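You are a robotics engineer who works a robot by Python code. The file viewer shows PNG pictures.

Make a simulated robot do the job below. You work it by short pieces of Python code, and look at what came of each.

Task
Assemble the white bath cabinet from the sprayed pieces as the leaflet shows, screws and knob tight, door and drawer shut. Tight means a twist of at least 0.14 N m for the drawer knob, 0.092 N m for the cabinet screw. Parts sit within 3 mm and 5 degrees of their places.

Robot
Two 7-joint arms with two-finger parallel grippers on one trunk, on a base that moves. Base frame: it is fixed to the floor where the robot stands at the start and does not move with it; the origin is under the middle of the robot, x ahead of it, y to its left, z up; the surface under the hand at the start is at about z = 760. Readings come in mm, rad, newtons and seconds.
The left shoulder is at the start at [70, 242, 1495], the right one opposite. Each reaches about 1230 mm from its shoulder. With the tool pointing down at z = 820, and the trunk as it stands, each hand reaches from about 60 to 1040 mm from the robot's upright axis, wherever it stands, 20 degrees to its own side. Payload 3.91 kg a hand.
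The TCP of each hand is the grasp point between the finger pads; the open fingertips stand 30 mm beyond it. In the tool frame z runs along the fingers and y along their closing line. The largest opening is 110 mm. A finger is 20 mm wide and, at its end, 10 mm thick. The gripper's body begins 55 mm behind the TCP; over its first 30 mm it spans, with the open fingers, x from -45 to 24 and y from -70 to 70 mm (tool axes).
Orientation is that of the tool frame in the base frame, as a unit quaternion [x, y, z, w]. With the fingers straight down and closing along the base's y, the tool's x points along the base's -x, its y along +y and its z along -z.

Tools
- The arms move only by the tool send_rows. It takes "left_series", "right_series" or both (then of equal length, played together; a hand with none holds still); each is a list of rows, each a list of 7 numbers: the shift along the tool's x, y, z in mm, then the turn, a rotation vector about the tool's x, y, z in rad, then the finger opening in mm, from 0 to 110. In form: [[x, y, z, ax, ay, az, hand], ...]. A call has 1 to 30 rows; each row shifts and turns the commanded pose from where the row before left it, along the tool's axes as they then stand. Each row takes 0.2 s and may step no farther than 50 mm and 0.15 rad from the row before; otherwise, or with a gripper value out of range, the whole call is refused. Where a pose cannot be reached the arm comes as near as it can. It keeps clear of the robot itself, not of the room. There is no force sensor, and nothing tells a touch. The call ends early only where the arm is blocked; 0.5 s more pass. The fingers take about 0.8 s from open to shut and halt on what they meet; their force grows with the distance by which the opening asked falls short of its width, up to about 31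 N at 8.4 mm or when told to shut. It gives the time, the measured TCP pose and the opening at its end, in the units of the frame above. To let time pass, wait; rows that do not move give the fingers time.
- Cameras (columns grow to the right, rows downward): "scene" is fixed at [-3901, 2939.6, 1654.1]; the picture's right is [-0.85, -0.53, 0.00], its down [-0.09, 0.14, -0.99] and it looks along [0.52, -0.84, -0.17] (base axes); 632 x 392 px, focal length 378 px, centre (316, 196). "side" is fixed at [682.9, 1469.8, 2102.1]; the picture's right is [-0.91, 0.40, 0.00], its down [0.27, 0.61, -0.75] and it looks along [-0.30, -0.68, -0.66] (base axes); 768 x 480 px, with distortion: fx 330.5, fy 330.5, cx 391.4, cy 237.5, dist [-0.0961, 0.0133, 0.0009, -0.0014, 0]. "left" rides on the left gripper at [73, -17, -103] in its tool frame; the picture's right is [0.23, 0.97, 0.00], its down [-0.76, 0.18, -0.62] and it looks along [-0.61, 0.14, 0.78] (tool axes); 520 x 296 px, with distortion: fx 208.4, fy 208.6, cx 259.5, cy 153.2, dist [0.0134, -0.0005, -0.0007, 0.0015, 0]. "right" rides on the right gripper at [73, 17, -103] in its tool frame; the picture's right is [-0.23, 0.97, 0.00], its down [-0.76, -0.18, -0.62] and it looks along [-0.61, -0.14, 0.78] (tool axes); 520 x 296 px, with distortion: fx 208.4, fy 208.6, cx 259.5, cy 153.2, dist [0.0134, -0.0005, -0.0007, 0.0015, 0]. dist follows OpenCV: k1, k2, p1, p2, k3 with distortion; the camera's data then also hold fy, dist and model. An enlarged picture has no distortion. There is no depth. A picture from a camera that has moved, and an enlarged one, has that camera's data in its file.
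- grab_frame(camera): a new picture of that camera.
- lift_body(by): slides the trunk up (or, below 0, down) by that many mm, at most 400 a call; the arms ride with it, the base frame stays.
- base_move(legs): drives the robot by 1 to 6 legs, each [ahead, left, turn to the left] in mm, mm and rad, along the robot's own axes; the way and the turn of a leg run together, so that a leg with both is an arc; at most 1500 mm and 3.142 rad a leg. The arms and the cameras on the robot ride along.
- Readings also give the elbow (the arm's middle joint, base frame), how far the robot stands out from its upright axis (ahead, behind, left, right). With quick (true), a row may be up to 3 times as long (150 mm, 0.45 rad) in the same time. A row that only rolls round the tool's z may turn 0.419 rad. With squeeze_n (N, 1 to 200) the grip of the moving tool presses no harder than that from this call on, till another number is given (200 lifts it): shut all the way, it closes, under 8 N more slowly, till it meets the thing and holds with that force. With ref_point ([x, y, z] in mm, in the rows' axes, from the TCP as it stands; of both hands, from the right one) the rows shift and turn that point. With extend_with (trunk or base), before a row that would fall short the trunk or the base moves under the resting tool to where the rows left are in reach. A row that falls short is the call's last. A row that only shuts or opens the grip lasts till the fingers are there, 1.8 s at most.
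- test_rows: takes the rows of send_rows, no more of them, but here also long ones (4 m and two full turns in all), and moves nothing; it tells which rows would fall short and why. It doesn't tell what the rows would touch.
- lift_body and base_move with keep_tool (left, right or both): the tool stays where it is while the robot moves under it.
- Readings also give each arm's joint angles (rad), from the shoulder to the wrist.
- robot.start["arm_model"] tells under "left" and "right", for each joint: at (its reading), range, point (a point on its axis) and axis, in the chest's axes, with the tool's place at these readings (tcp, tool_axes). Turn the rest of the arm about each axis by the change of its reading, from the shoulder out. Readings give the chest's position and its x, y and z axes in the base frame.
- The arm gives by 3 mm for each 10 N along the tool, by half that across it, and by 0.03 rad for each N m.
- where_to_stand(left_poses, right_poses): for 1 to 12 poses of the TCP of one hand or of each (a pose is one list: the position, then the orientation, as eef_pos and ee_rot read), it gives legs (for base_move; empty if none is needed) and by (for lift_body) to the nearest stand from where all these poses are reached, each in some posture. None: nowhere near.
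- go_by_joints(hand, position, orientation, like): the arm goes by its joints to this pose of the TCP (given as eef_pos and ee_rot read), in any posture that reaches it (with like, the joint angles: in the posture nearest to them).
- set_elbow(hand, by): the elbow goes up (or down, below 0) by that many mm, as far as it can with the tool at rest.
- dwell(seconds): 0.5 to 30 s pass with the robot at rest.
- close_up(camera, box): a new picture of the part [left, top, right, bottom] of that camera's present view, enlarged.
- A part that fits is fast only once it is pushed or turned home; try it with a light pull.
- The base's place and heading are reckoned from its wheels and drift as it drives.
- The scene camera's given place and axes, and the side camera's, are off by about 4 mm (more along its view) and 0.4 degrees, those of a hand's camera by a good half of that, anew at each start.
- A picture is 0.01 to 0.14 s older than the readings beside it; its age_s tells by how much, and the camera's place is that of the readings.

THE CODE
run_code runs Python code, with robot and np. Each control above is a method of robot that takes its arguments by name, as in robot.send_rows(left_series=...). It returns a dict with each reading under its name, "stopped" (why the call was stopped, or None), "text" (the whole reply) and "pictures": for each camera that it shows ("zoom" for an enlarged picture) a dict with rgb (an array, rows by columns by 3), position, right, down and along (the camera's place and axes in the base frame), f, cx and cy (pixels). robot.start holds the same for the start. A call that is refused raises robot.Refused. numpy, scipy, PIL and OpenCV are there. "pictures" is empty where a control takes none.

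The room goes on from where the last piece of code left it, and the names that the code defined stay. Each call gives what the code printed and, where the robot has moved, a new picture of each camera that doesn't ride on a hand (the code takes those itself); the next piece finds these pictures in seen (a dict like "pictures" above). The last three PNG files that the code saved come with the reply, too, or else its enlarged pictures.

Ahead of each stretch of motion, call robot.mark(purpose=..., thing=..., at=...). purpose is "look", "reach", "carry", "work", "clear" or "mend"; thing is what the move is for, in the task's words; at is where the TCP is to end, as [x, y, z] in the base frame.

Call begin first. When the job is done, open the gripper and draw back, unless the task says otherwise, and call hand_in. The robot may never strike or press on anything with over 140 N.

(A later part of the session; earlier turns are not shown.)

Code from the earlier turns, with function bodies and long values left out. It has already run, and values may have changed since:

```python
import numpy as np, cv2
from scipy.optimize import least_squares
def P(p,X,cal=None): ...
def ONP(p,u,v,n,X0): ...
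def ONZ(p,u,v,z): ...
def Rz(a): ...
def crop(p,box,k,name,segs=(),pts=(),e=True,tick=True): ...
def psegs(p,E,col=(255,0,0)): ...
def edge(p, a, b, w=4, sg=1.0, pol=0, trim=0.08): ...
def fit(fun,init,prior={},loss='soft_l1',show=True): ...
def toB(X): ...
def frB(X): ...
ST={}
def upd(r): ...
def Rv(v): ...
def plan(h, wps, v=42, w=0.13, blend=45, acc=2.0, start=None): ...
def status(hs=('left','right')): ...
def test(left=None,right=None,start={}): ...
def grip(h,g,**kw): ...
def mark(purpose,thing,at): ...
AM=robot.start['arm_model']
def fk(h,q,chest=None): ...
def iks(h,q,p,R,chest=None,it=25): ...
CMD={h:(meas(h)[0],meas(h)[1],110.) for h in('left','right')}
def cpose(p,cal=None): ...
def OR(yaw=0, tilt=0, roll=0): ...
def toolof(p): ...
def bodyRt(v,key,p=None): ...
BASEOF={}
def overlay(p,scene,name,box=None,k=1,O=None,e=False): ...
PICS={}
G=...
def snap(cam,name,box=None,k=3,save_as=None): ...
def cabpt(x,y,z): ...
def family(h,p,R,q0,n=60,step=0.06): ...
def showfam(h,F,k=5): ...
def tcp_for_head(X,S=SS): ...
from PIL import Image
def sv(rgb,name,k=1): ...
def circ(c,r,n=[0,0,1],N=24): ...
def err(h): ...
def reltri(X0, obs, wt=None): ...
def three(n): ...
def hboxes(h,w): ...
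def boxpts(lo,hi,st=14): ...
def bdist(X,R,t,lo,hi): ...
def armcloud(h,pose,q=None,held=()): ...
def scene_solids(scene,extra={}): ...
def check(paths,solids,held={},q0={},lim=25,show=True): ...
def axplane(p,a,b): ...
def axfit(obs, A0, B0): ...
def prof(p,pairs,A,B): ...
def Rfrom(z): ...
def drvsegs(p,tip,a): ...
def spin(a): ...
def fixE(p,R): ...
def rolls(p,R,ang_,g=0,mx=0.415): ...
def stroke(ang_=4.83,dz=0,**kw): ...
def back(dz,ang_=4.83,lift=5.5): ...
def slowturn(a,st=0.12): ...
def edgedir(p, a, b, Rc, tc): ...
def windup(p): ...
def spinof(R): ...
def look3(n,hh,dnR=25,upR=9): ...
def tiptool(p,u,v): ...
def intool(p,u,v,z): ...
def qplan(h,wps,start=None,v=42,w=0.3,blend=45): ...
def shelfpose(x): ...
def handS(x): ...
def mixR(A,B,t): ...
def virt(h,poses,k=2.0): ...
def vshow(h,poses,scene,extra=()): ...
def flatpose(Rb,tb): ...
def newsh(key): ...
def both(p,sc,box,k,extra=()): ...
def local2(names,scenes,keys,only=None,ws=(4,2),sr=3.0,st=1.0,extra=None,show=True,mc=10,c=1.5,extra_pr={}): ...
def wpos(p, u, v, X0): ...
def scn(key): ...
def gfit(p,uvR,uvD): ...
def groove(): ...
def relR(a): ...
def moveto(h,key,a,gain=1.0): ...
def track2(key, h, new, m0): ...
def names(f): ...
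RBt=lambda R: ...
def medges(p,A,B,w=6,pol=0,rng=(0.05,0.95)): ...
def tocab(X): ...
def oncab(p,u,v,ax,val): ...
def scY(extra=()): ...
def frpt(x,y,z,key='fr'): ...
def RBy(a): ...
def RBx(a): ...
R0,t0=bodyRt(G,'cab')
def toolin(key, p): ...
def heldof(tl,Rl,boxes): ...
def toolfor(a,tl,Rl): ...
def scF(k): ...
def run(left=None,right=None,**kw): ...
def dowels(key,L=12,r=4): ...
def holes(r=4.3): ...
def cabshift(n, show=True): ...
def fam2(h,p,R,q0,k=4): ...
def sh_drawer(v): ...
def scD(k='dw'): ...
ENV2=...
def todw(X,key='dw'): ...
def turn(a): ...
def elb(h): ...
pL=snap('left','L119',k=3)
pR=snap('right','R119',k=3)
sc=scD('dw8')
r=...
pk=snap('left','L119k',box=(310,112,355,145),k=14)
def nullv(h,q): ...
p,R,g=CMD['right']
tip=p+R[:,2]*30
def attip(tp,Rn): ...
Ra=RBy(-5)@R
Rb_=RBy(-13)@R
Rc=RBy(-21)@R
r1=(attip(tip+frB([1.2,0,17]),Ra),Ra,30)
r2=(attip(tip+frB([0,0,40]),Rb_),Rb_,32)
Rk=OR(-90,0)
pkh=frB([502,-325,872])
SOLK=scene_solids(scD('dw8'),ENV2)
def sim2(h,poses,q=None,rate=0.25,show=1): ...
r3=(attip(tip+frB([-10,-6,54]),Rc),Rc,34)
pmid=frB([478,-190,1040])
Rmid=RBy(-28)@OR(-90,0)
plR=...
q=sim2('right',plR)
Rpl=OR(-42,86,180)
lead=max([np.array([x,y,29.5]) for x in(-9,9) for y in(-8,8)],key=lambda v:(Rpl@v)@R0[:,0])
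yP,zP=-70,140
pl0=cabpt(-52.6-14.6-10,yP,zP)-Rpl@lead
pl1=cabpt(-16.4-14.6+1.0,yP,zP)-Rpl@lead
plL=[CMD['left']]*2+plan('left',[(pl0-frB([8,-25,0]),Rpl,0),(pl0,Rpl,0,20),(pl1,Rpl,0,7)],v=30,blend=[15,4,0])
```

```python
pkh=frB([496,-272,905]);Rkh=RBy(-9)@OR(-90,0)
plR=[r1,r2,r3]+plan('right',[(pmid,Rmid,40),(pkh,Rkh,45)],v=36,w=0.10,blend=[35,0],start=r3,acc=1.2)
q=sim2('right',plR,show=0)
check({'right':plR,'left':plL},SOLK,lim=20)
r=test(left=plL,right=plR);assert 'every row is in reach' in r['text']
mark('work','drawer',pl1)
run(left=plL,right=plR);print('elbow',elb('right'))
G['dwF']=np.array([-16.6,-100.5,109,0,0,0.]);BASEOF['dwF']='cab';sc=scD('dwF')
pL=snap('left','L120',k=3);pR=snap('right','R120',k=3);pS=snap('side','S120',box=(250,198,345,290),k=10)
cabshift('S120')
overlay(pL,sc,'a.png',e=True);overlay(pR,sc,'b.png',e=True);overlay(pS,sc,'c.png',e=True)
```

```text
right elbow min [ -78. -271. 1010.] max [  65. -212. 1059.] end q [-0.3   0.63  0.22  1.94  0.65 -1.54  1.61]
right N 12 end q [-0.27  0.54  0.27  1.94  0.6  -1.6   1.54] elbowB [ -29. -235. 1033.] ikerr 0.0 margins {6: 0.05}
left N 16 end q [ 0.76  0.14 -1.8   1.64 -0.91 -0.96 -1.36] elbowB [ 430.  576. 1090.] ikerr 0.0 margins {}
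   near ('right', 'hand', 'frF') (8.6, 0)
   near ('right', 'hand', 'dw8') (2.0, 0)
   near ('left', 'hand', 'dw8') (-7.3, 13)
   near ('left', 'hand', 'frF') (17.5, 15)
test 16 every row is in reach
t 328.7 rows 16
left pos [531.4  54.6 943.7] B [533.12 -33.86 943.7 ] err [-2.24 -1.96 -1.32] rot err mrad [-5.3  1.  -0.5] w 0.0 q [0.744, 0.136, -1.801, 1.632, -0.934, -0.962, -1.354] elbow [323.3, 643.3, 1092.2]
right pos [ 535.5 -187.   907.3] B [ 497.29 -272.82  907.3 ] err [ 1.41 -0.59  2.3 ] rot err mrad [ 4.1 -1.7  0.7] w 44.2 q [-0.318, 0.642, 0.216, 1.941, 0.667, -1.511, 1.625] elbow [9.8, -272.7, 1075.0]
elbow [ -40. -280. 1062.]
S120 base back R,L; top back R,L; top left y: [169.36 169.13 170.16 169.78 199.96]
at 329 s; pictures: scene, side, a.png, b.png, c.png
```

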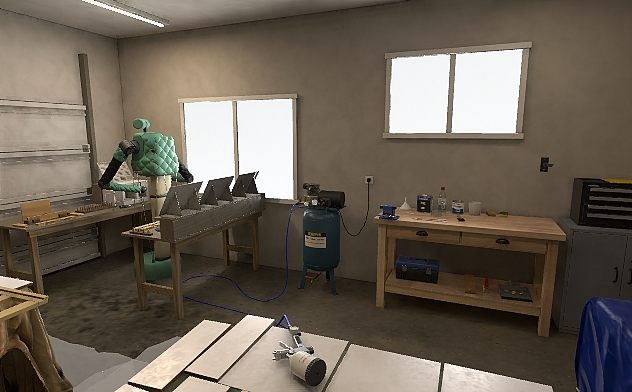

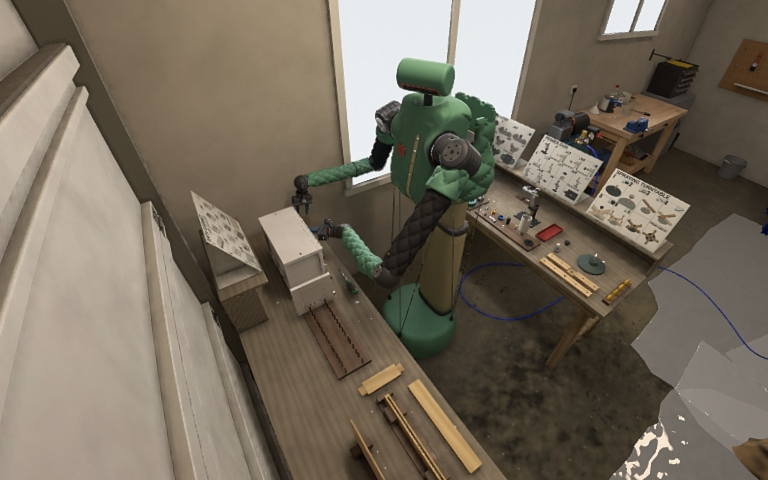

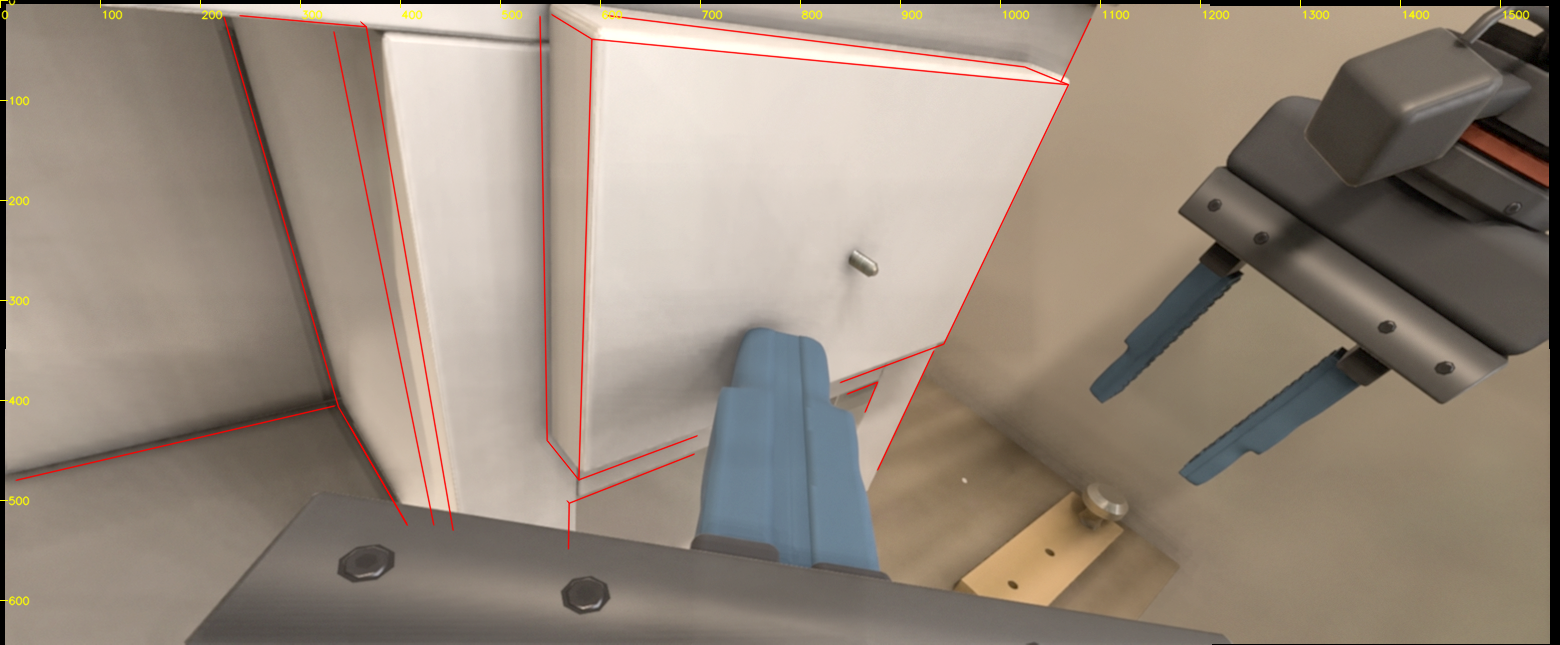

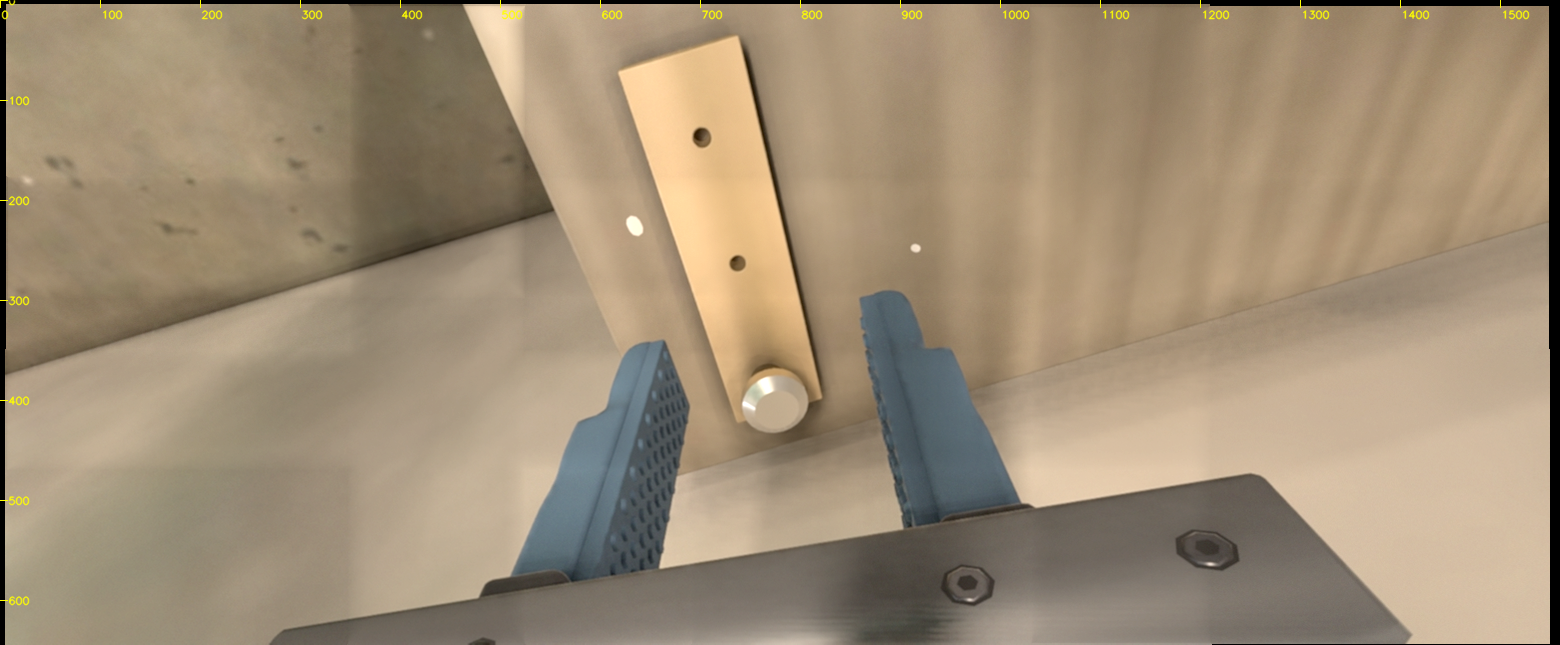

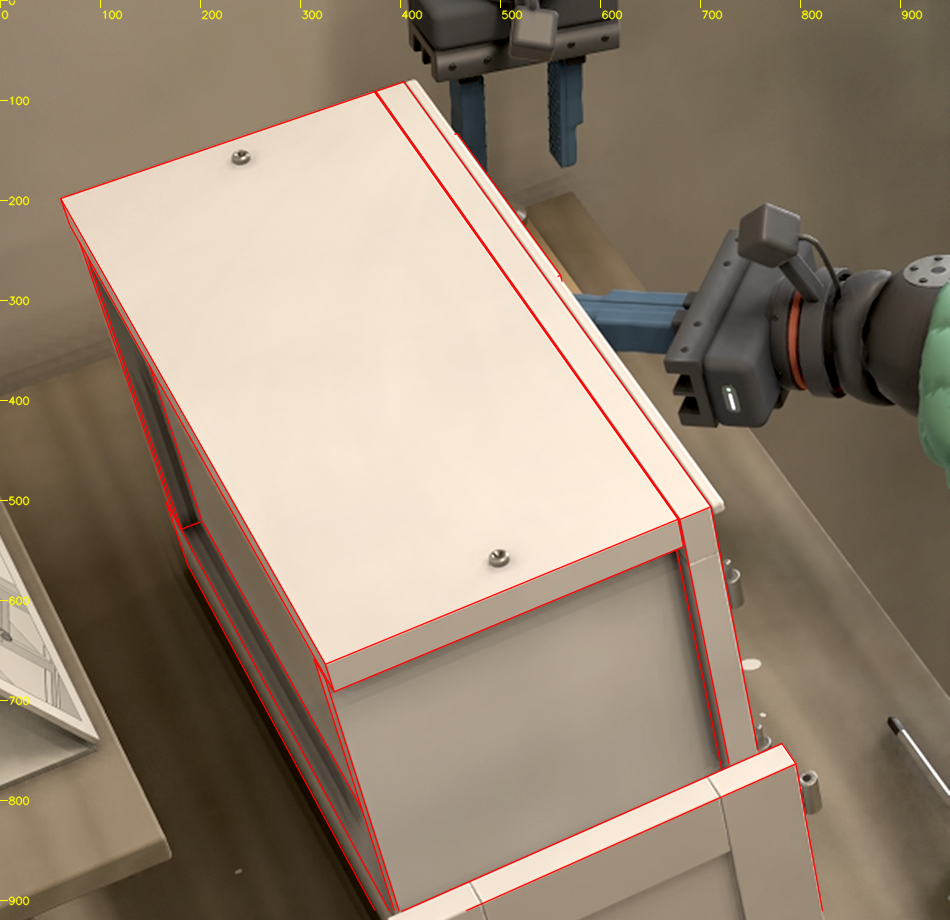

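```python
u=local2(['L120','S120'],[sc]*2,{'dwF':[2,1.5,1,0.4,0.6,0.6]},ws=(12,6,3,2),sr=4,st=1.5)
pa=snap('left','L120a',box=(165,0,215,175),k=6);pa['dp']=PICS['L120']['dp']
ps=snap('left','L120s',box=(273,73,303,103),k=16);ps['dp']=PICS['L120']['dp']
pk=snap('left','L120k',box=(352,152,384,184),k=15)
pr_=snap('right','R120k',box=(240,115,278,153),k=14)
a=both(pa,sc,[0,0,300,1050],1)
b=np.vstack([crop(ps,[0,0,480,480],1,None),crop(pk,[0,0,480,480],1,None),np.zeros((90,480,3),np.uint8)])
c=np.vstack([crop(pr_,[0,0,532,532],1,None),np.zeros((518,532,3),np.uint8)])
Image.fromarray(np.hstack([a,b,c])).save('a.png')
```

```text
dwF [-16.25, -100.48, 109.42, -0.25, -0.18, -0.19] +- [0.18, 0.15, 0.14, 0.07, 0.13, 0.09]
dp_L120 [2.38, 4.62, -0.69, -0.64, 1.74, 0.68] +- [0.86, 1.0, 0.73, 0.22, 0.12, 0.11]
dp_S120 [-0.12, -0.18, -0.48, 0.24, -0.02, 0.05] +- [0.26, 0.3, 0.26, 0.41, 0.43, 0.48]
rms 1.0 max 2.46
at 329 s; pictures: a.png
```

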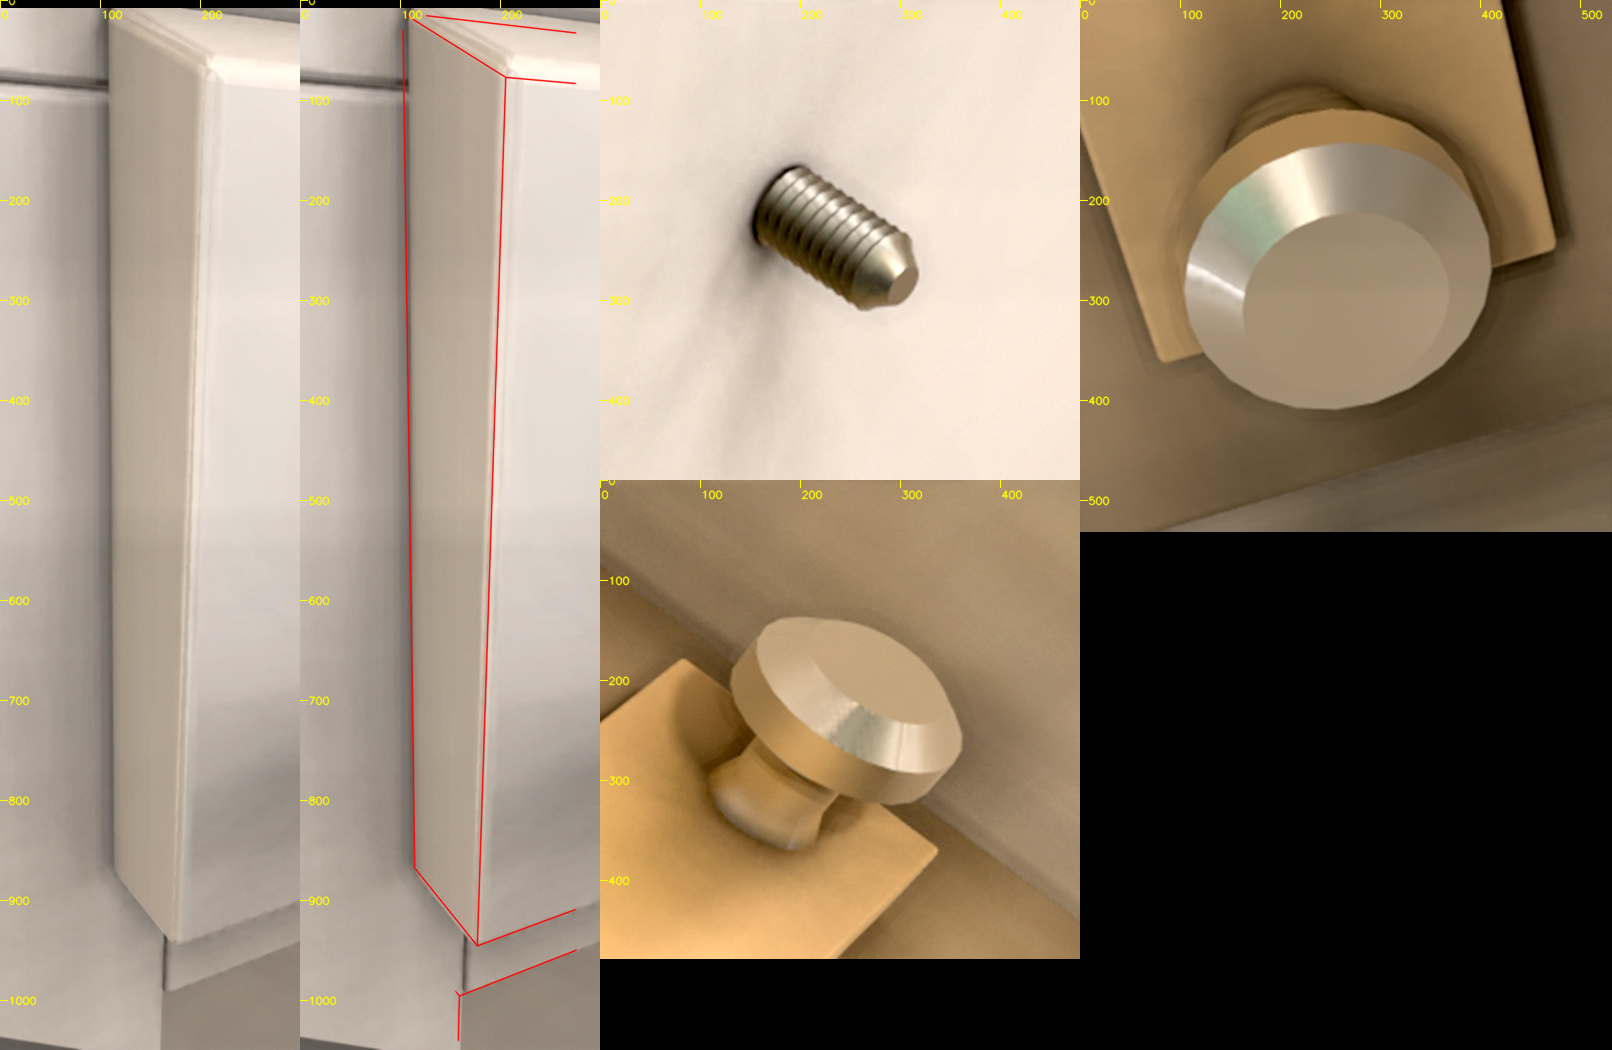

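```python
def ring(c,ax,r,n=40):
    ax=np.array(ax,float)/np.linalg.norm(ax);u_=np.cross(ax,[0.3,0.5,0.81]);u_/=np.linalg.norm(u_);v_=np.cross(ax,u_)
    return np.array([c+r*(np.cos(a)*u_+np.sin(a)*v_) for a in np.linspace(0,2*np.pi,n+1)])
def rsegs(p,c,ax,r,col=(255,0,0)):
    C_=ring(c,ax,r);return psegs(p,list(zip(C_[:-1],C_[1:])),col)
def ringres(p,c,ax,r,pts):
    uv=P(p,ring(c,ax,r,360));return [np.linalg.norm(uv-np.array(q),axis=1).min() for q in pts]
pr_=PICS['R120k'];pk=PICS['L120k'];pk2=PICS['L119k']
top_r=[(163,305),(180,252),(225,220),(270,212),(320,222),(355,255),(369,295),(345,360),(260,398),(190,370)]
rim_r=[(105,290),(125,215),(190,160),(260,143),(330,152),(390,200),(411,268),(385,345),(320,395),(250,409),(170,388),(125,345)]
rimb_r=[(180,130),(255,109),(330,122)]
base_r=[(170,108),(220,86),(265,96)]
o=480
top_l=[(208,660-o),(240,700-o),(300,722-o),(335,720-o),(320,662-o)]
rim_l=[(158,660-o),(200,720-o),(260,762-o),(315,773-o),(352,760-o)]
rimb_l=[(133,690-o),(175,745-o),(235,790-o),(290,804-o)]
base_l=[(110,790-o),(140,828-o),(190,850-o),(215,835-o)]
def f(v):
    c=frB([v['x'],v['y'],v['z']]);Z=np.array([0,0,1.]);r=[]
    for h,rad,a,b in((v['H'],v['rt'],top_r,top_l),(v['h1'],v['R'],rim_r,rim_l),(v['h0'],v['R'],rimb_r,rimb_l),(0,v['rb'],base_r,base_l)):
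        r+=ringres(pr_,c+Z*h,Z,rad,a)+ringres(pk,c+Z*h+v['d'],Z,rad,b)
    return [np.array(r)/2]
KN=fit(f,dict(x=502.,y=-339.6,z=772.3,H=25.,rt=9.,h1=21.5,h0=16.5,R=13.5,rb=7.,d=np.zeros(3)),{'z':(772.3,0.5),'d':(np.zeros(3),2.0)})
def knobsegs(p,c,ax,col=(255,0,0)):
    ax=np.array(ax,float);S_=[]
    for h,rad in((KN['H'],KN['rt']),(KN['h1'],KN['R']),(KN['h0'],KN['R']),(0,KN['rb'])): S_+=rsegs(p,c+ax*h,ax,rad,col)
    return S_
kc=frB([KN['x'],KN['y'],KN['z']])
a=crop(pr_,[0,0,532,532],1,None,knobsegs(pr_,kc,[0,0,1]));b=crop(pk,[0,0,480,480],532/480,None,knobsegs(pk,kc+KN['d'],[0,0,1]))
# stud
ps=PICS['L120s'];Rb,tb=bodyRt(G,'dwF')
sb=ONP(ps,183,207,Rb[:,0],tb-Rb[:,0]*G['dpT']);print('stud base in drawer',todw(sb,'dwF'),tocab(sb))
st=ONP(ps,303,284,Rb[:,1],sb);print('tip',todw(st,'dwF'))
c=crop(ps,[0,0,480,480],532/480,None,rsegs(ps,sb,Rb[:,0],2)+rsegs(ps,sb-Rb[:,0]*7.2,Rb[:,0],2)+rsegs(ps,st,Rb[:,0],1))
Image.fromarray(np.hstack([a[:531],b[:531],c[:531]])).save('a.png')
```

```text
x 501.59 +- 0.06
y -338.61 +- 0.37
z 772.49 +- 0.51
H 25.96 +- 0.36
rt 9.16 +- 0.08
h1 21.97 +- 0.35
h0 16.3 +- 0.37
R 13.57 +- 0.08
rb 7.44 +- 0.21
d [1.27, -2.75, 0.0] +- [0.44, 1.74, 1.15]
rms 1.18 max 2.79
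stud base in drawer [-14.64  -1.02  42.21] [ -31.03 -101.27  151.58]
tip [-22.5   -1.02  42.42]
at 329 s; pictures: a.png
```

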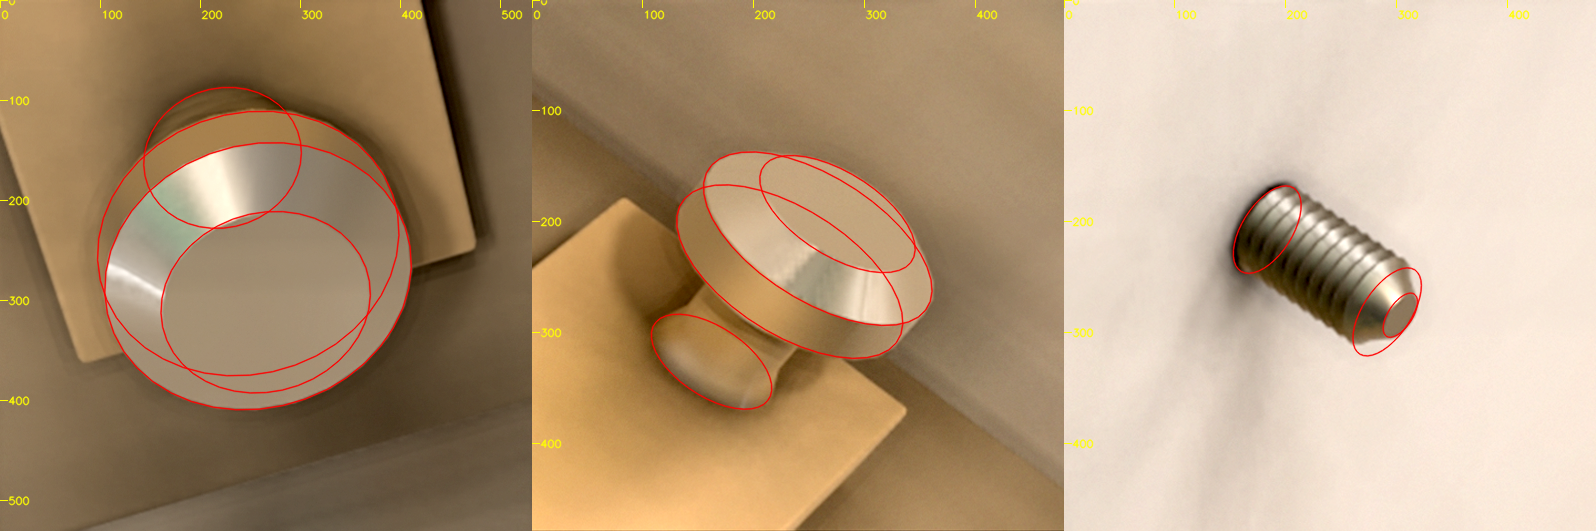

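```python
Rk=OR(-90,0);pkg=kc+[0,0,40.2]+np.array([0,0,-0.8])
mark('reach','drawer knob',pkg)
r=robot.set_elbow(hand='right',by=-55);upd(r);print(r['stopped'],'elbow',elb('right'))
plR=plan('right',[(pkg+[0,0,38],Rk,42),(pkg,Rk,42,14)],v=24,w=0.08,blend=[14,0])
sim2('right',plR,show=0)
p,R,g=CMD['left']
Rw=OR(-58,88,180);pw=frB([512,42,962])
plL=plan('left',[(p-frB([14,-6,0]),R,0,12),(pw,Rw,46)],v=22,w=0.1,blend=[8,0])
check({'right':plR,'left':plL},scene_solids(scD('dwF'),{k:v for k,v in ENV2.items() if k!='knob'}),lim=25)
run(left=plL,right=plR);print('elbow',elb('right'))
pR=snap('right','R121',k=3);pr_=snap('right','R121k',box=(225,85,295,155),k=9)
a=crop(pr_,[0,0,630,630],1,'a.png',knobsegs(pr_,kc,[0,0,1]));crop(pR,[0,0,1560,645],1,'b.png')
```

```text
None elbow [ -25. -191. 1007.]
right elbow min [ -19. -223. 1007.] max [  16. -195. 1018.] end q [-0.17  0.5   0.28  1.65  0.52 -1.61  1.36]
right N 8 end q [-0.17  0.5   0.28  1.65  0.52 -1.61  1.36] elbowB [  16. -217. 1015.] ikerr 0.0 margins {}
left N 6 end q [ 0.84  0.33 -1.87  1.79 -1.1  -0.72 -1.18] elbowB [ 447.  674. 1135.] ikerr 0.1 margins {}
   near ('left', 'hand', 'frF') (21.3, 0)
   near ('left', 'hand', 'dwF') (1.4, 0)
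   near ('right', 'hand', 'wall') (19.4, 7)
   near ('right', 'wrist', 'wall') (12.4, 7)
   near ('right', 'hand', 'block') (7.9, 7)
   near ('right', 'hand', 'bench') (20.4, 7)
t 331.9 rows 8
left pos [498.9 126.5 961.7] B [512.94  42.42 961.7 ] err [ 0.85  0.57 -0.3 ] rot err mrad [-1.3  4.5  0.9] w 46.0 q [0.833, 0.319, -1.869, 1.789, -1.105, -0.73, -1.189] elbow [327.4, 744.9, 1132.8]
right pos [ 553.5 -251.2  811.5] B [ 504.45 -339.11  811.5 ] err [ 2.9  -0.02 -0.39] rot err mrad [ 1.5 -1.3  2.7] w 42.4 q [-0.175, 0.494, 0.293, 1.644, 0.52, -1.593, 1.346] elbow [49.4, -202.9, 1023.1]
elbow [  13. -215. 1011.]
at 332 s; pictures: scene, side, a.png, b.png
```

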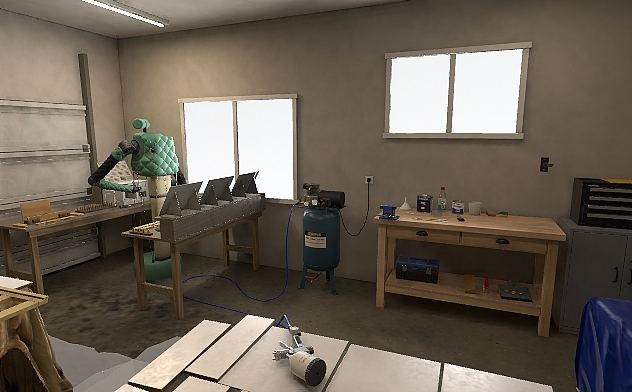

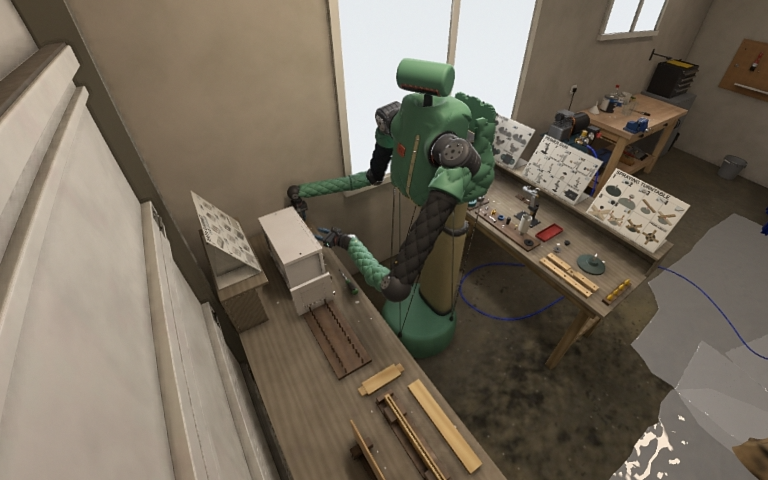

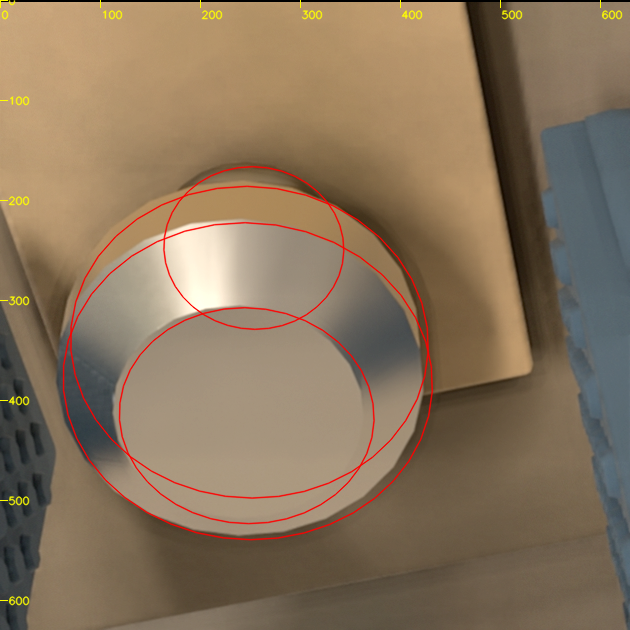

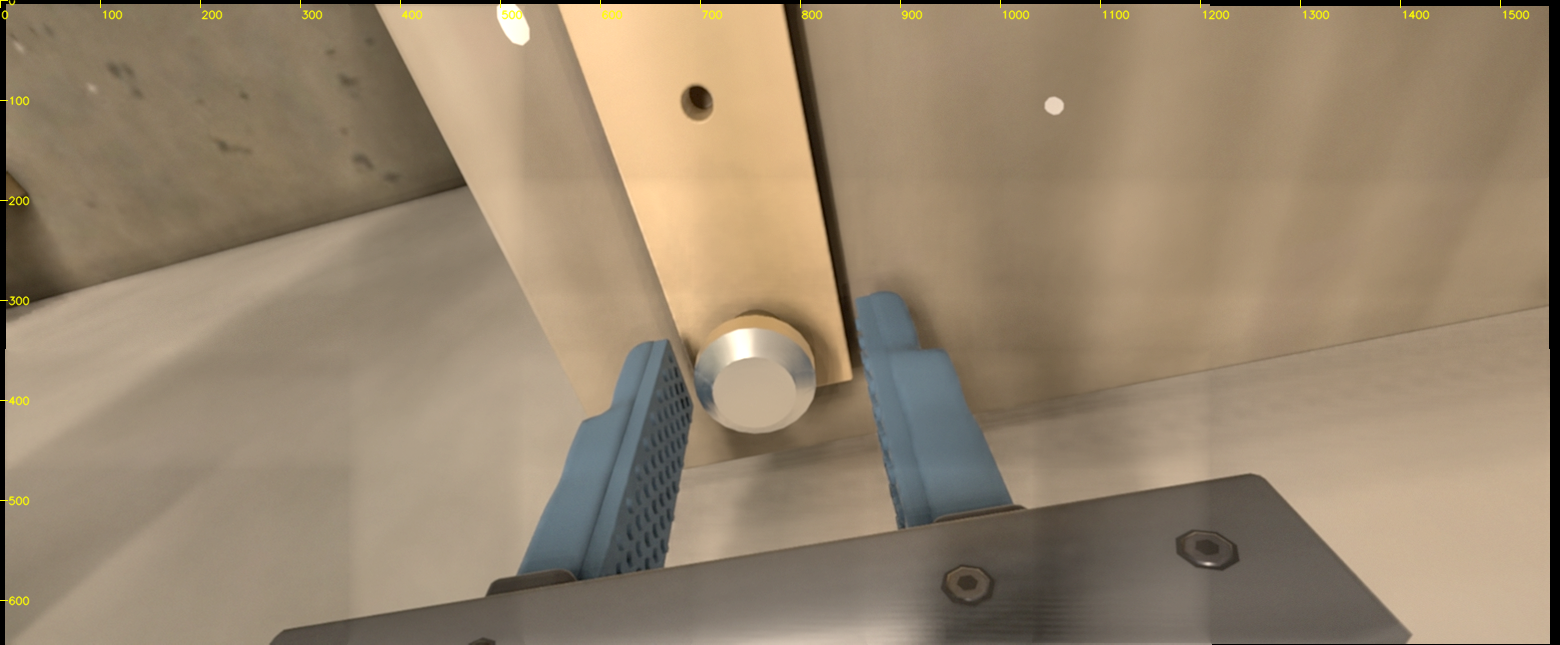

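```python
def ringedges(p,c,ax,r,w=8,sel=None,n=48,thr=2.0):
    if 'g' not in p: p['g']=cv2.GaussianBlur(p['rgb'].astype(np.float32),(0,0),0.7)
    g=cv2.GaussianBlur(p['rgb'].astype(np.float32),(0,0),1.2)
    X=ring(c,ax,r,n)[:-1];uv=P(p,X);cen=P(p,c);out=[];o,_=cpose(p)
    for i in range(n):
        if sel is not None and not sel(X[i]-c,o-c): continue
        t=uv[(i+1)%n]-uv[i-1];nn=np.array([t[1],-t[0]])/np.linalg.norm(t);s=np.arange(-w,w+.1,0.5);Q=uv[i]+s[:,None]*nn
        I=cv2.remap(g,Q[None,:,0].astype(np.float32),Q[None,:,1].astype(np.float32),cv2.INTER_CUBIC)[0]
        d=np.linalg.norm(np.gradient(I,axis=0),axis=1);j=d.argmax()
        if d[j]>thr*0.5 and 0<j<len(s)-1: out.append(Q[j])
    return np.array(out).reshape(-1,2)
near=lambda d,o:d@o>0.35*np.linalg.norm(d)*np.linalg.norm(o-(o@AXK)*AXK)
def knobfit(p,c,ax,ws=(12,5),sp=2.0,sa=0.01,name=None,rings=None):
    global AXK
    c=np.array(c,float);ax=np.array(ax,float);AXK=ax
    rings=rings or [(KN['H'],KN['rt'],None),(KN['h1'],KN['R'],None),(KN['h0'],KN['R'],near)]
    c0=c.copy();ax0=ax.copy();u_=np.cross(ax,[0.3,0.5,0.81]);u_/=np.linalg.norm(u_);v_=np.cross(ax,u_)
    for w in ws:
        E=[ringedges(p,c+ax*h,ax,r,w,sel) for h,r,sel in rings]
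        def F(x):
            a=ax0+x[3]*u_+x[4]*v_;a/=np.linalg.norm(a);cc=c0+x[:3]-(a-ax0)*19;R_=[]
            for (h,r,sel),pts in zip(rings,E):
                if len(pts)==0: continue
                uv=P(p,ring(cc+a*h,a,r,720));D=np.linalg.norm(uv[None]-pts[:,None],axis=2);j=D.argmin(1);t=uv[(j+1)%720]-uv[j-1];t/=np.linalg.norm(t,axis=1)[:,None]+1e-9
                R_.append(((pts-uv[j])*np.c_[t[:,1],-t[:,0]]).sum(1))
            return np.r_[np.concatenate(R_)/2,x[:3]/sp,x[3:]/sa]
        s=least_squares(F,np.zeros(5),loss='cauchy',diff_step=None,x_scale=[1,1,1,.02,.02],jac=lambda x:np.stack([(F(x+e*d)-F(x-e*d))/(2*d) for e,d in zip(np.eye(5),[.02,.02,.02,.001,.001])],1))
        x=s.x;ax=ax0+x[3]*u_+x[4]*v_;ax/=np.linalg.norm(ax);c=c0+x[:3]-(ax-ax0)*19
    if name:
        H,W=p['rgb'].shape[:2];crop(p,[0,0,W,H],1,name,knobsegs(p,c,ax),pts=np.vstack(E))
    return c,ax
c,ax=knobfit(pr_,kc,[0,0,1],name='a.png',sa=0.003)
t,R=toolof(pr_);print('base in tool',(c-t)@R,'rim',(c+ax*19-t)@R,ax@R,toB(c))
```

```text
base in tool [ 1.78 -3.11 39.46] rim [ 1.66 -3.17 20.46] [-0.01 -0.   -1.  ] [ 501.06 -338.52  771.52]
at 332 s; pictures: a.png
```

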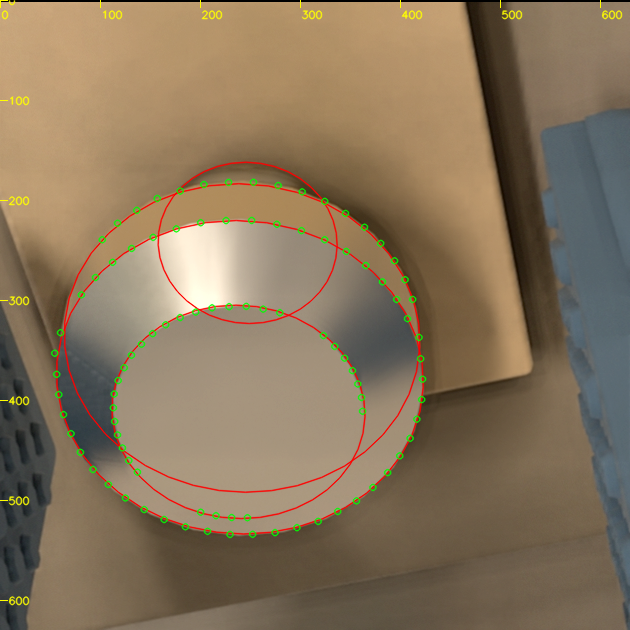

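```python
p,R,g=CMD['right']
pn=p+R@np.array([1.9,-3.0,0])
mark('reach','drawer knob',pn)
run(right=plan('right',[(pn,R,34)],v=2.5))
pr_=snap('right','R122k',box=(225,85,295,155),k=9)
t,R=toolof(pr_)
c,ax=knobfit(pr_,t+R@[0,0,39.5],[0,0,1],name='a.png',sa=0.003)
print('base in tool',(c-t)@R,'rim',(c+ax*19-t)@R,ax@R,toB(c))
```

```text
t 333.6 rows 4
right pos [ 549.3 -250.6  811.5] B [ 500.41 -337.82  811.5 ] err [ 1.97 -0.8  -0.39] rot err mrad [ 1.5 -1.3  2.7] w 34.4 q [-0.183, 0.492, 0.295, 1.651, 0.52, -1.595, 1.347] elbow [43.7, -205.4, 1024.1]
base in tool [ 0.07  0.95 39.01] rim [-0.04  0.86 20.01] [-0.01 -0.   -1.  ] [ 501.91 -337.87  772.44]
at 334 s; pictures: scene, side, a.png
```

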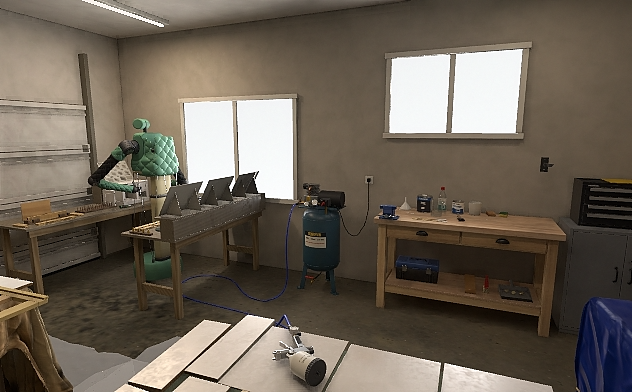

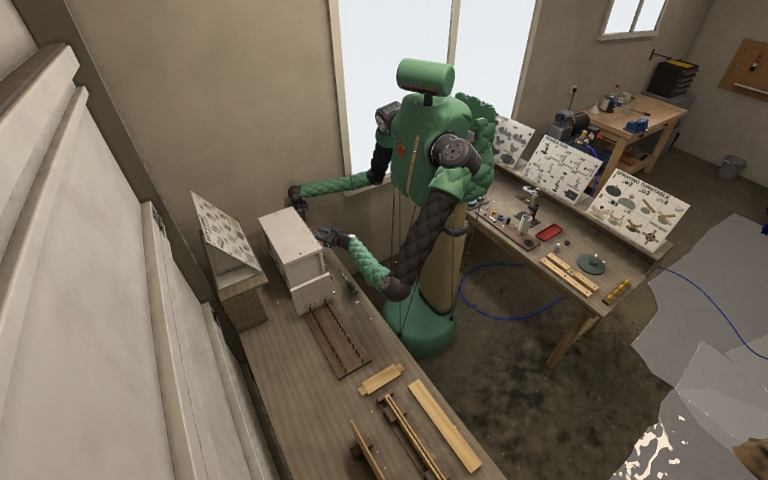

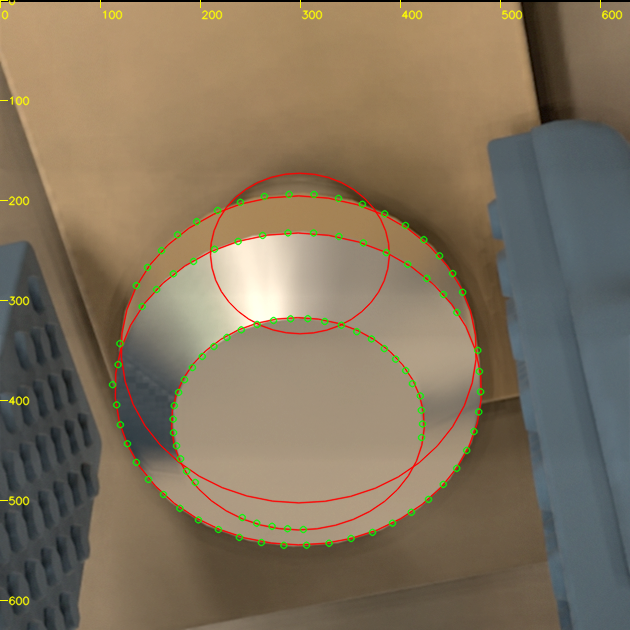

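```python
grip('right',0,squeeze_n=22)
pr_=snap('right','R123k',box=(225,85,295,155),k=9)
t,R=toolof(pr_)
c,ax=knobfit(pr_,t+R@[0,0,39.2],-R[:,2],name='a.png',sa=0.02)
KB=(c-t)@R;KA=ax@R;print('base in tool',KB,'rim',(c+ax*19-t)@R,KA)
STUD=np.array([-39.0,-101.0,151.7])
p,R,g=CMD['right']
Rs=Rz(G['cab'][5])@OR(0,90)
ps_=cabpt(*(STUD+[-7,0,0]))-Rs@np.array([0,0,39.2])
Rm1=RBy(-22)@OR(-78,0)
wps=[(p+[0,0,32],R,0,16),(frB([490,-270,900]),Rm1,0),(ps_-R0[:,0]*28+frB([0,-35,0]),mixR(Rm1,Rs,0.85),0),(ps_-R0[:,0]*18,Rs,0),(ps_,Rs,0,10)]
plR=plan('right',wps,v=40,w=0.13,blend=[12,50,25,10,0])
HK=[(np.eye(3),np.zeros(3),[-13.6,-13.6,13],[13.6,13.6,23]),(np.eye(3),np.zeros(3),[-7,-7,23],[7,7,39.2])]
SOLK=scene_solids(scD('dwF'),{k:v for k,v in ENV2.items() if k!='knob'})
check({'right':plR},SOLK,held={'right':HK},lim=30)
sim2('right',plR,show=2)
r=test(right=plR)
```

```text
t 335.0 rows 1
right pos [ 549.3 -250.7  811.7] B [ 500.39 -337.92  811.7 ] err [ 1.97 -0.9  -0.19] rot err mrad [-7.2  0.8  2.7] w 25.9 q [-0.183, 0.492, 0.293, 1.653, 0.515, -1.593, 1.349] elbow [43.4, -202.7, 1026.7]
base in tool [ 0.69 -0.1  38.72] rim [ 0.47 -0.18 19.73] [-0.01 -0.   -1.  ]
right N 21 end q [-0.54  0.21  0.13  2.08 -0.45  0.03  0.69] elbowB [-180.  -66. 1011.] ikerr 0.1 margins {}
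   near ('right', 'hand', 'wall') (21.3, 0)
   near ('right', 'wrist', 'wall') (14.3, 0)
   near ('right', 'hand', 'bench') (29.7, 0)
   near ('right', 'held', 'bench') (21.5, 0)
   near ('right', 'hand', 'block') (17.2, 0)
   near ('right', 'held', 'block') (9.0, 0)
   near ('right', 'held', 'dwF') (14.9, 20)
   near ('right', 'hand', 'dwF') (23.1, 20)
0 [ 499. -337.  821.] [-0.18  0.5   0.29  1.68  0.52 -1.63  1.37] [  13. -217. 1012.] 0.0
2 [ 497. -322.  856.] [-0.22  0.49  0.32  1.79  0.54 -1.61  1.35] [  -8. -215. 1014.] 0.0
4 [ 492. -283.  888.] [-0.32  0.45  0.35  1.95  0.54 -1.44  1.27] [ -56. -196. 1013.] 0.0
6 [ 489. -250.  908.] [-0.4   0.42  0.33  2.06  0.46 -1.25  1.18] [ -96. -181. 1017.] 0.0
8 [ 487. -223.  919.] [-0.46  0.4   0.28  2.12  0.3  -1.06  1.1 ] [-127. -168. 1022.] 0.0
10 [ 485. -196.  930.] [-0.51  0.37  0.23  2.16  0.14 -0.86  1.03] [-154. -152. 1027.] 0.0
12 [ 484. -169.  941.] [-0.56  0.34  0.19  2.18 -0.02 -0.65  0.96] [-177. -134. 1031.] 0.0
14 [ 482. -142.  952.] [-0.59  0.3   0.17  2.17 -0.17 -0.43  0.88] [-194. -113. 1032.] 0.0
16 [ 481. -115.  962.] [-0.6   0.25  0.15  2.15 -0.32 -0.21  0.8 ] [-204.  -90. 1031.] 0.0
18 [489. -84. 964.] [-0.58  0.21  0.14  2.1  -0.44  0.01  0.71] [-199.  -64. 1020.] 0.0
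20 [508. -78. 964.] [-0.54  0.21  0.13  2.08 -0.45  0.03  0.69] [-180.  -66. 1011.] 0.1
right elbow min [-204. -220. 1011.] max [  13.  -64. 1032.] end q [-0.54  0.21  0.13  2.08 -0.45  0.03  0.69]
test 21 every row is in reach
at 335 s; pictures: scene, side, a.png
```

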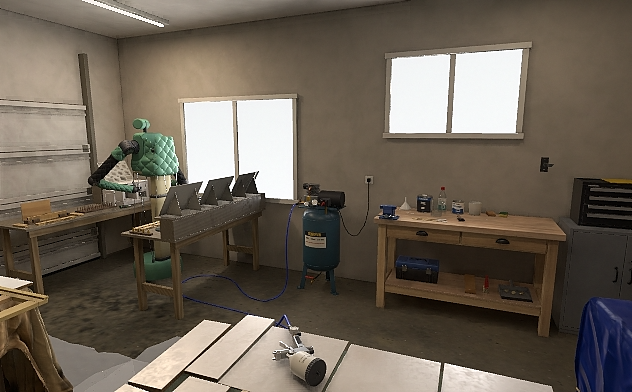

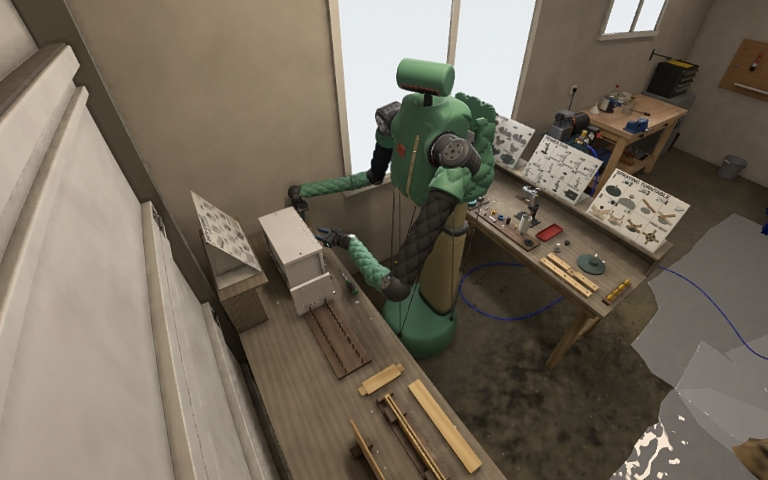

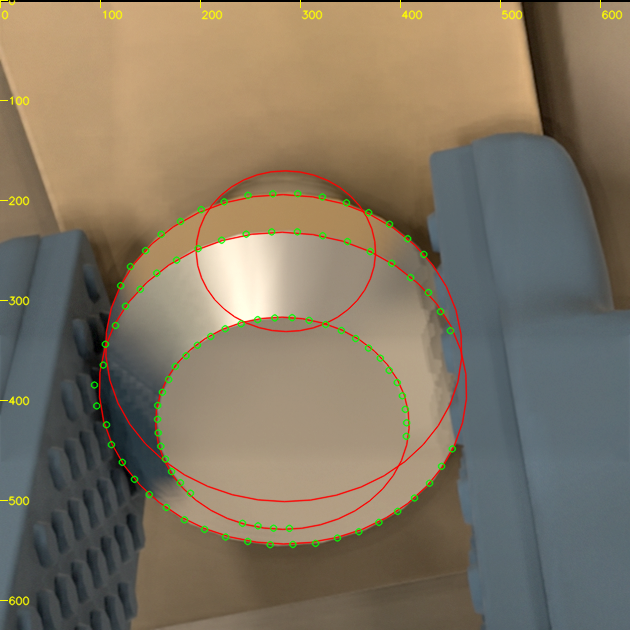

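```python
qe=sim2('right',plR,show=0)
def rollposes(p,R,a,g=0,mx=0.41):
    n=int(np.ceil(abs(a)/mx));return [(p,R@Rv([0,0,a*(i+1)/n]),g) for i in range(n)]
pl=rollposes(ps_,Rs,5.0)
q=sim2('right',pl,q=qe,rate=0,show=1)
q=sim2('right',rollposes(ps_,pl[-1][1],-10.0),q=q,rate=0,show=2)
F=family('right',ps_,Rs,qe);showfam('right',F,6)
```

```text
right elbow min [-204. -220. 1011.] max [  13.  -64. 1032.] end q [-0.54  0.21  0.13  2.08 -0.45  0.03  0.69]
0 [508. -78. 964.] [-0.54  0.22  0.12  2.08 -0.26  0.03  0.89] [-180.  -69. 1011.] 0.0
1 [508. -78. 964.] [-0.54  0.22  0.12  2.08 -0.07  0.03  1.08] [-180.  -71. 1012.] 0.0
2 [508. -78. 964.] [-0.54  0.23  0.12  2.08  0.12  0.03  1.28] [-180.  -73. 1013.] 0.0
3 [508. -78. 964.] [-0.54  0.23  0.11  2.08  0.31  0.03  1.47] [-180.  -76. 1013.] 0.0
4 [508. -78. 964.] [-0.55  0.24  0.11  2.08  0.51  0.03  1.67] [-180.  -78. 1014.] 0.0
5 [508. -78. 964.] [-0.55  0.24  0.11  2.08  0.7   0.03  1.86] [-180.  -82. 1015.] 0.0
6 [508. -78. 964.] [-0.55  0.25  0.1   2.08  0.89  0.04  2.06] [-179.  -86. 1016.] 0.0
7 [508. -78. 964.] [-0.55  0.27  0.09  2.08  1.08  0.05  2.26] [-179.  -93. 1018.] 0.0
8 [508. -78. 964.] [-0.55  0.29  0.07  2.08  1.27  0.08  2.47] [-178. -107. 1022.] 0.1
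9 [508. -78. 964.] [-0.55  0.35  0.03  2.08  1.43  0.15  2.73] [-174. -137. 1031.] 0.0
10 [508. -78. 964.] [-0.52  0.1   0.2   2.08  1.73 -0.13  2.68] [-176.  -10.  999.] 0.1
11 [508. -78. 964.] [-0.53  0.15  0.17  2.08  1.87 -0.08  2.95] [-179.  -35. 1004.] 0.0
12 [508. -78. 964.] [-0.54  0.19  0.14  2.08  2.27 -0.04  2.96] [-180.  -58. 1009.] 0.0
right elbow min [-180. -137.  999.] max [-174.  -10. 1031.] end q [-0.54  0.19  0.14  2.08  2.27 -0.04  2.96]
0 [508. -78. 964.] [-0.54  0.18  0.15  2.08  2.07 -0.05  2.75] [-180.  -50. 1007.] 0.0
2 [508. -78. 964.] [-0.52  0.09  0.21  2.08  1.71 -0.15  2.26] [-175.   -4.  998.] 0.0
4 [508. -78. 964.] [-0.5  -0.    0.27  2.08  1.61 -0.25  1.51] [-166.   43.  991.] 0.0
6 [508. -78. 964.] [-0.49 -0.03  0.29  2.08  1.59 -0.28  0.71] [-162.   58.  989.] 0.0
8 [508. -78. 964.] [-0.49 -0.05  0.3   2.08  1.58 -0.3  -0.09] [-160.   66.  988.] 0.0
10 [508. -78. 964.] [-0.48 -0.05  0.3   2.08  1.58 -0.31 -0.89] [-159.   69.  988.] 0.0
12 [508. -78. 964.] [-0.48 -0.06  0.31  2.08  1.58 -0.31 -1.69] [-158.   71.  988.] 0.0
14 [508. -78. 964.] [-0.48 -0.06  0.31  2.08  1.57 -0.31 -2.49] [-158.   72.  988.] 0.0
16 [508. -78. 964.] [-0.55  0.33  0.05  2.08  1.39  0.12 -2.88] [-176. -126. 1027.] 0.0
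18 [508. -78. 964.] [-0.55  0.24  0.11  2.08  0.66  0.03 -3.  ] [-180.  -81. 1014.] 0.0
20 [508. -78. 964.] [-0.54  0.22  0.12  2.08 -0.16  0.03 -3.  ] [-180.  -70. 1012.] 0.0
22 [508. -78. 964.] [-0.54  0.19  0.14  2.08 -0.97  0.05 -3.  ] [-180.  -54. 1008.] 0.0
24 [508. -78. 964.] [-0.55  0.37  0.02  2.08 -1.69 -0.17 -2.99] [-173. -147. 1034.] 0.0
right elbow min [-180. -147.  988.] max [-158.   72. 1034.] end q [-0.55  0.37  0.02  2.08 -1.69 -0.17 -2.99]
[-0.44  0.87 -0.4   2.08  1.72  0.71 -1.11] [ -62. -353. 1139.]
[-0.52  0.68 -0.21  2.08  1.65  0.5  -1.15] [-120. -284. 1094.]
[-0.55  0.47 -0.05  2.08  1.55  0.27 -1.17] [-161. -194. 1052.]
[-0.55  0.31  0.06  2.08  1.35  0.1  -1.05] [-177. -118. 1025.]
[-0.55  0.27  0.09  2.08  1.09  0.05 -0.82] [-179.  -94. 1018.]
[-0.55  0.25  0.1   2.08  0.83  0.04 -0.57] [-180.  -84. 1015.]
[-0.55  0.24  0.11  2.08  0.57  0.03 -0.32] [-180.  -79. 1014.]
[-0.54  0.23  0.11  2.08  0.31  0.03 -0.07] [-180.  -76. 1013.]
[-0.54  0.22  0.12  2.08  0.06  0.03  0.19] [-180.  -72. 1012.]
[-0.54  0.22  0.12  2.08 -0.2   0.03  0.44] [-180.  -69. 1012.]
[-0.54  0.21  0.13  2.08 -0.45  0.03  0.69] [-180.  -66. 1011.]
[-0.54  0.2   0.13  2.08 -0.71  0.03  0.95] [-180.  -62. 1010.]
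[-0.54  0.19  0.14  2.08 -0.97  0.04  1.2 ] [-180.  -55. 1008.]
[-0.53  0.16  0.16  2.08 -1.23  0.07  1.44] [-179.  -40. 1005.]
[-0.51  0.06  0.23  2.08 -1.47  0.18  1.63] [-173.   12.  995.]
[-0.46 -0.14  0.37  2.08 -1.61  0.4   1.65] [-144.  112.  985.]
[-0.36 -0.32  0.53  2.08 -1.69  0.62  1.62] [-92. 206. 988.]
at 335 s; pictures: none, as the robot has not moved
```

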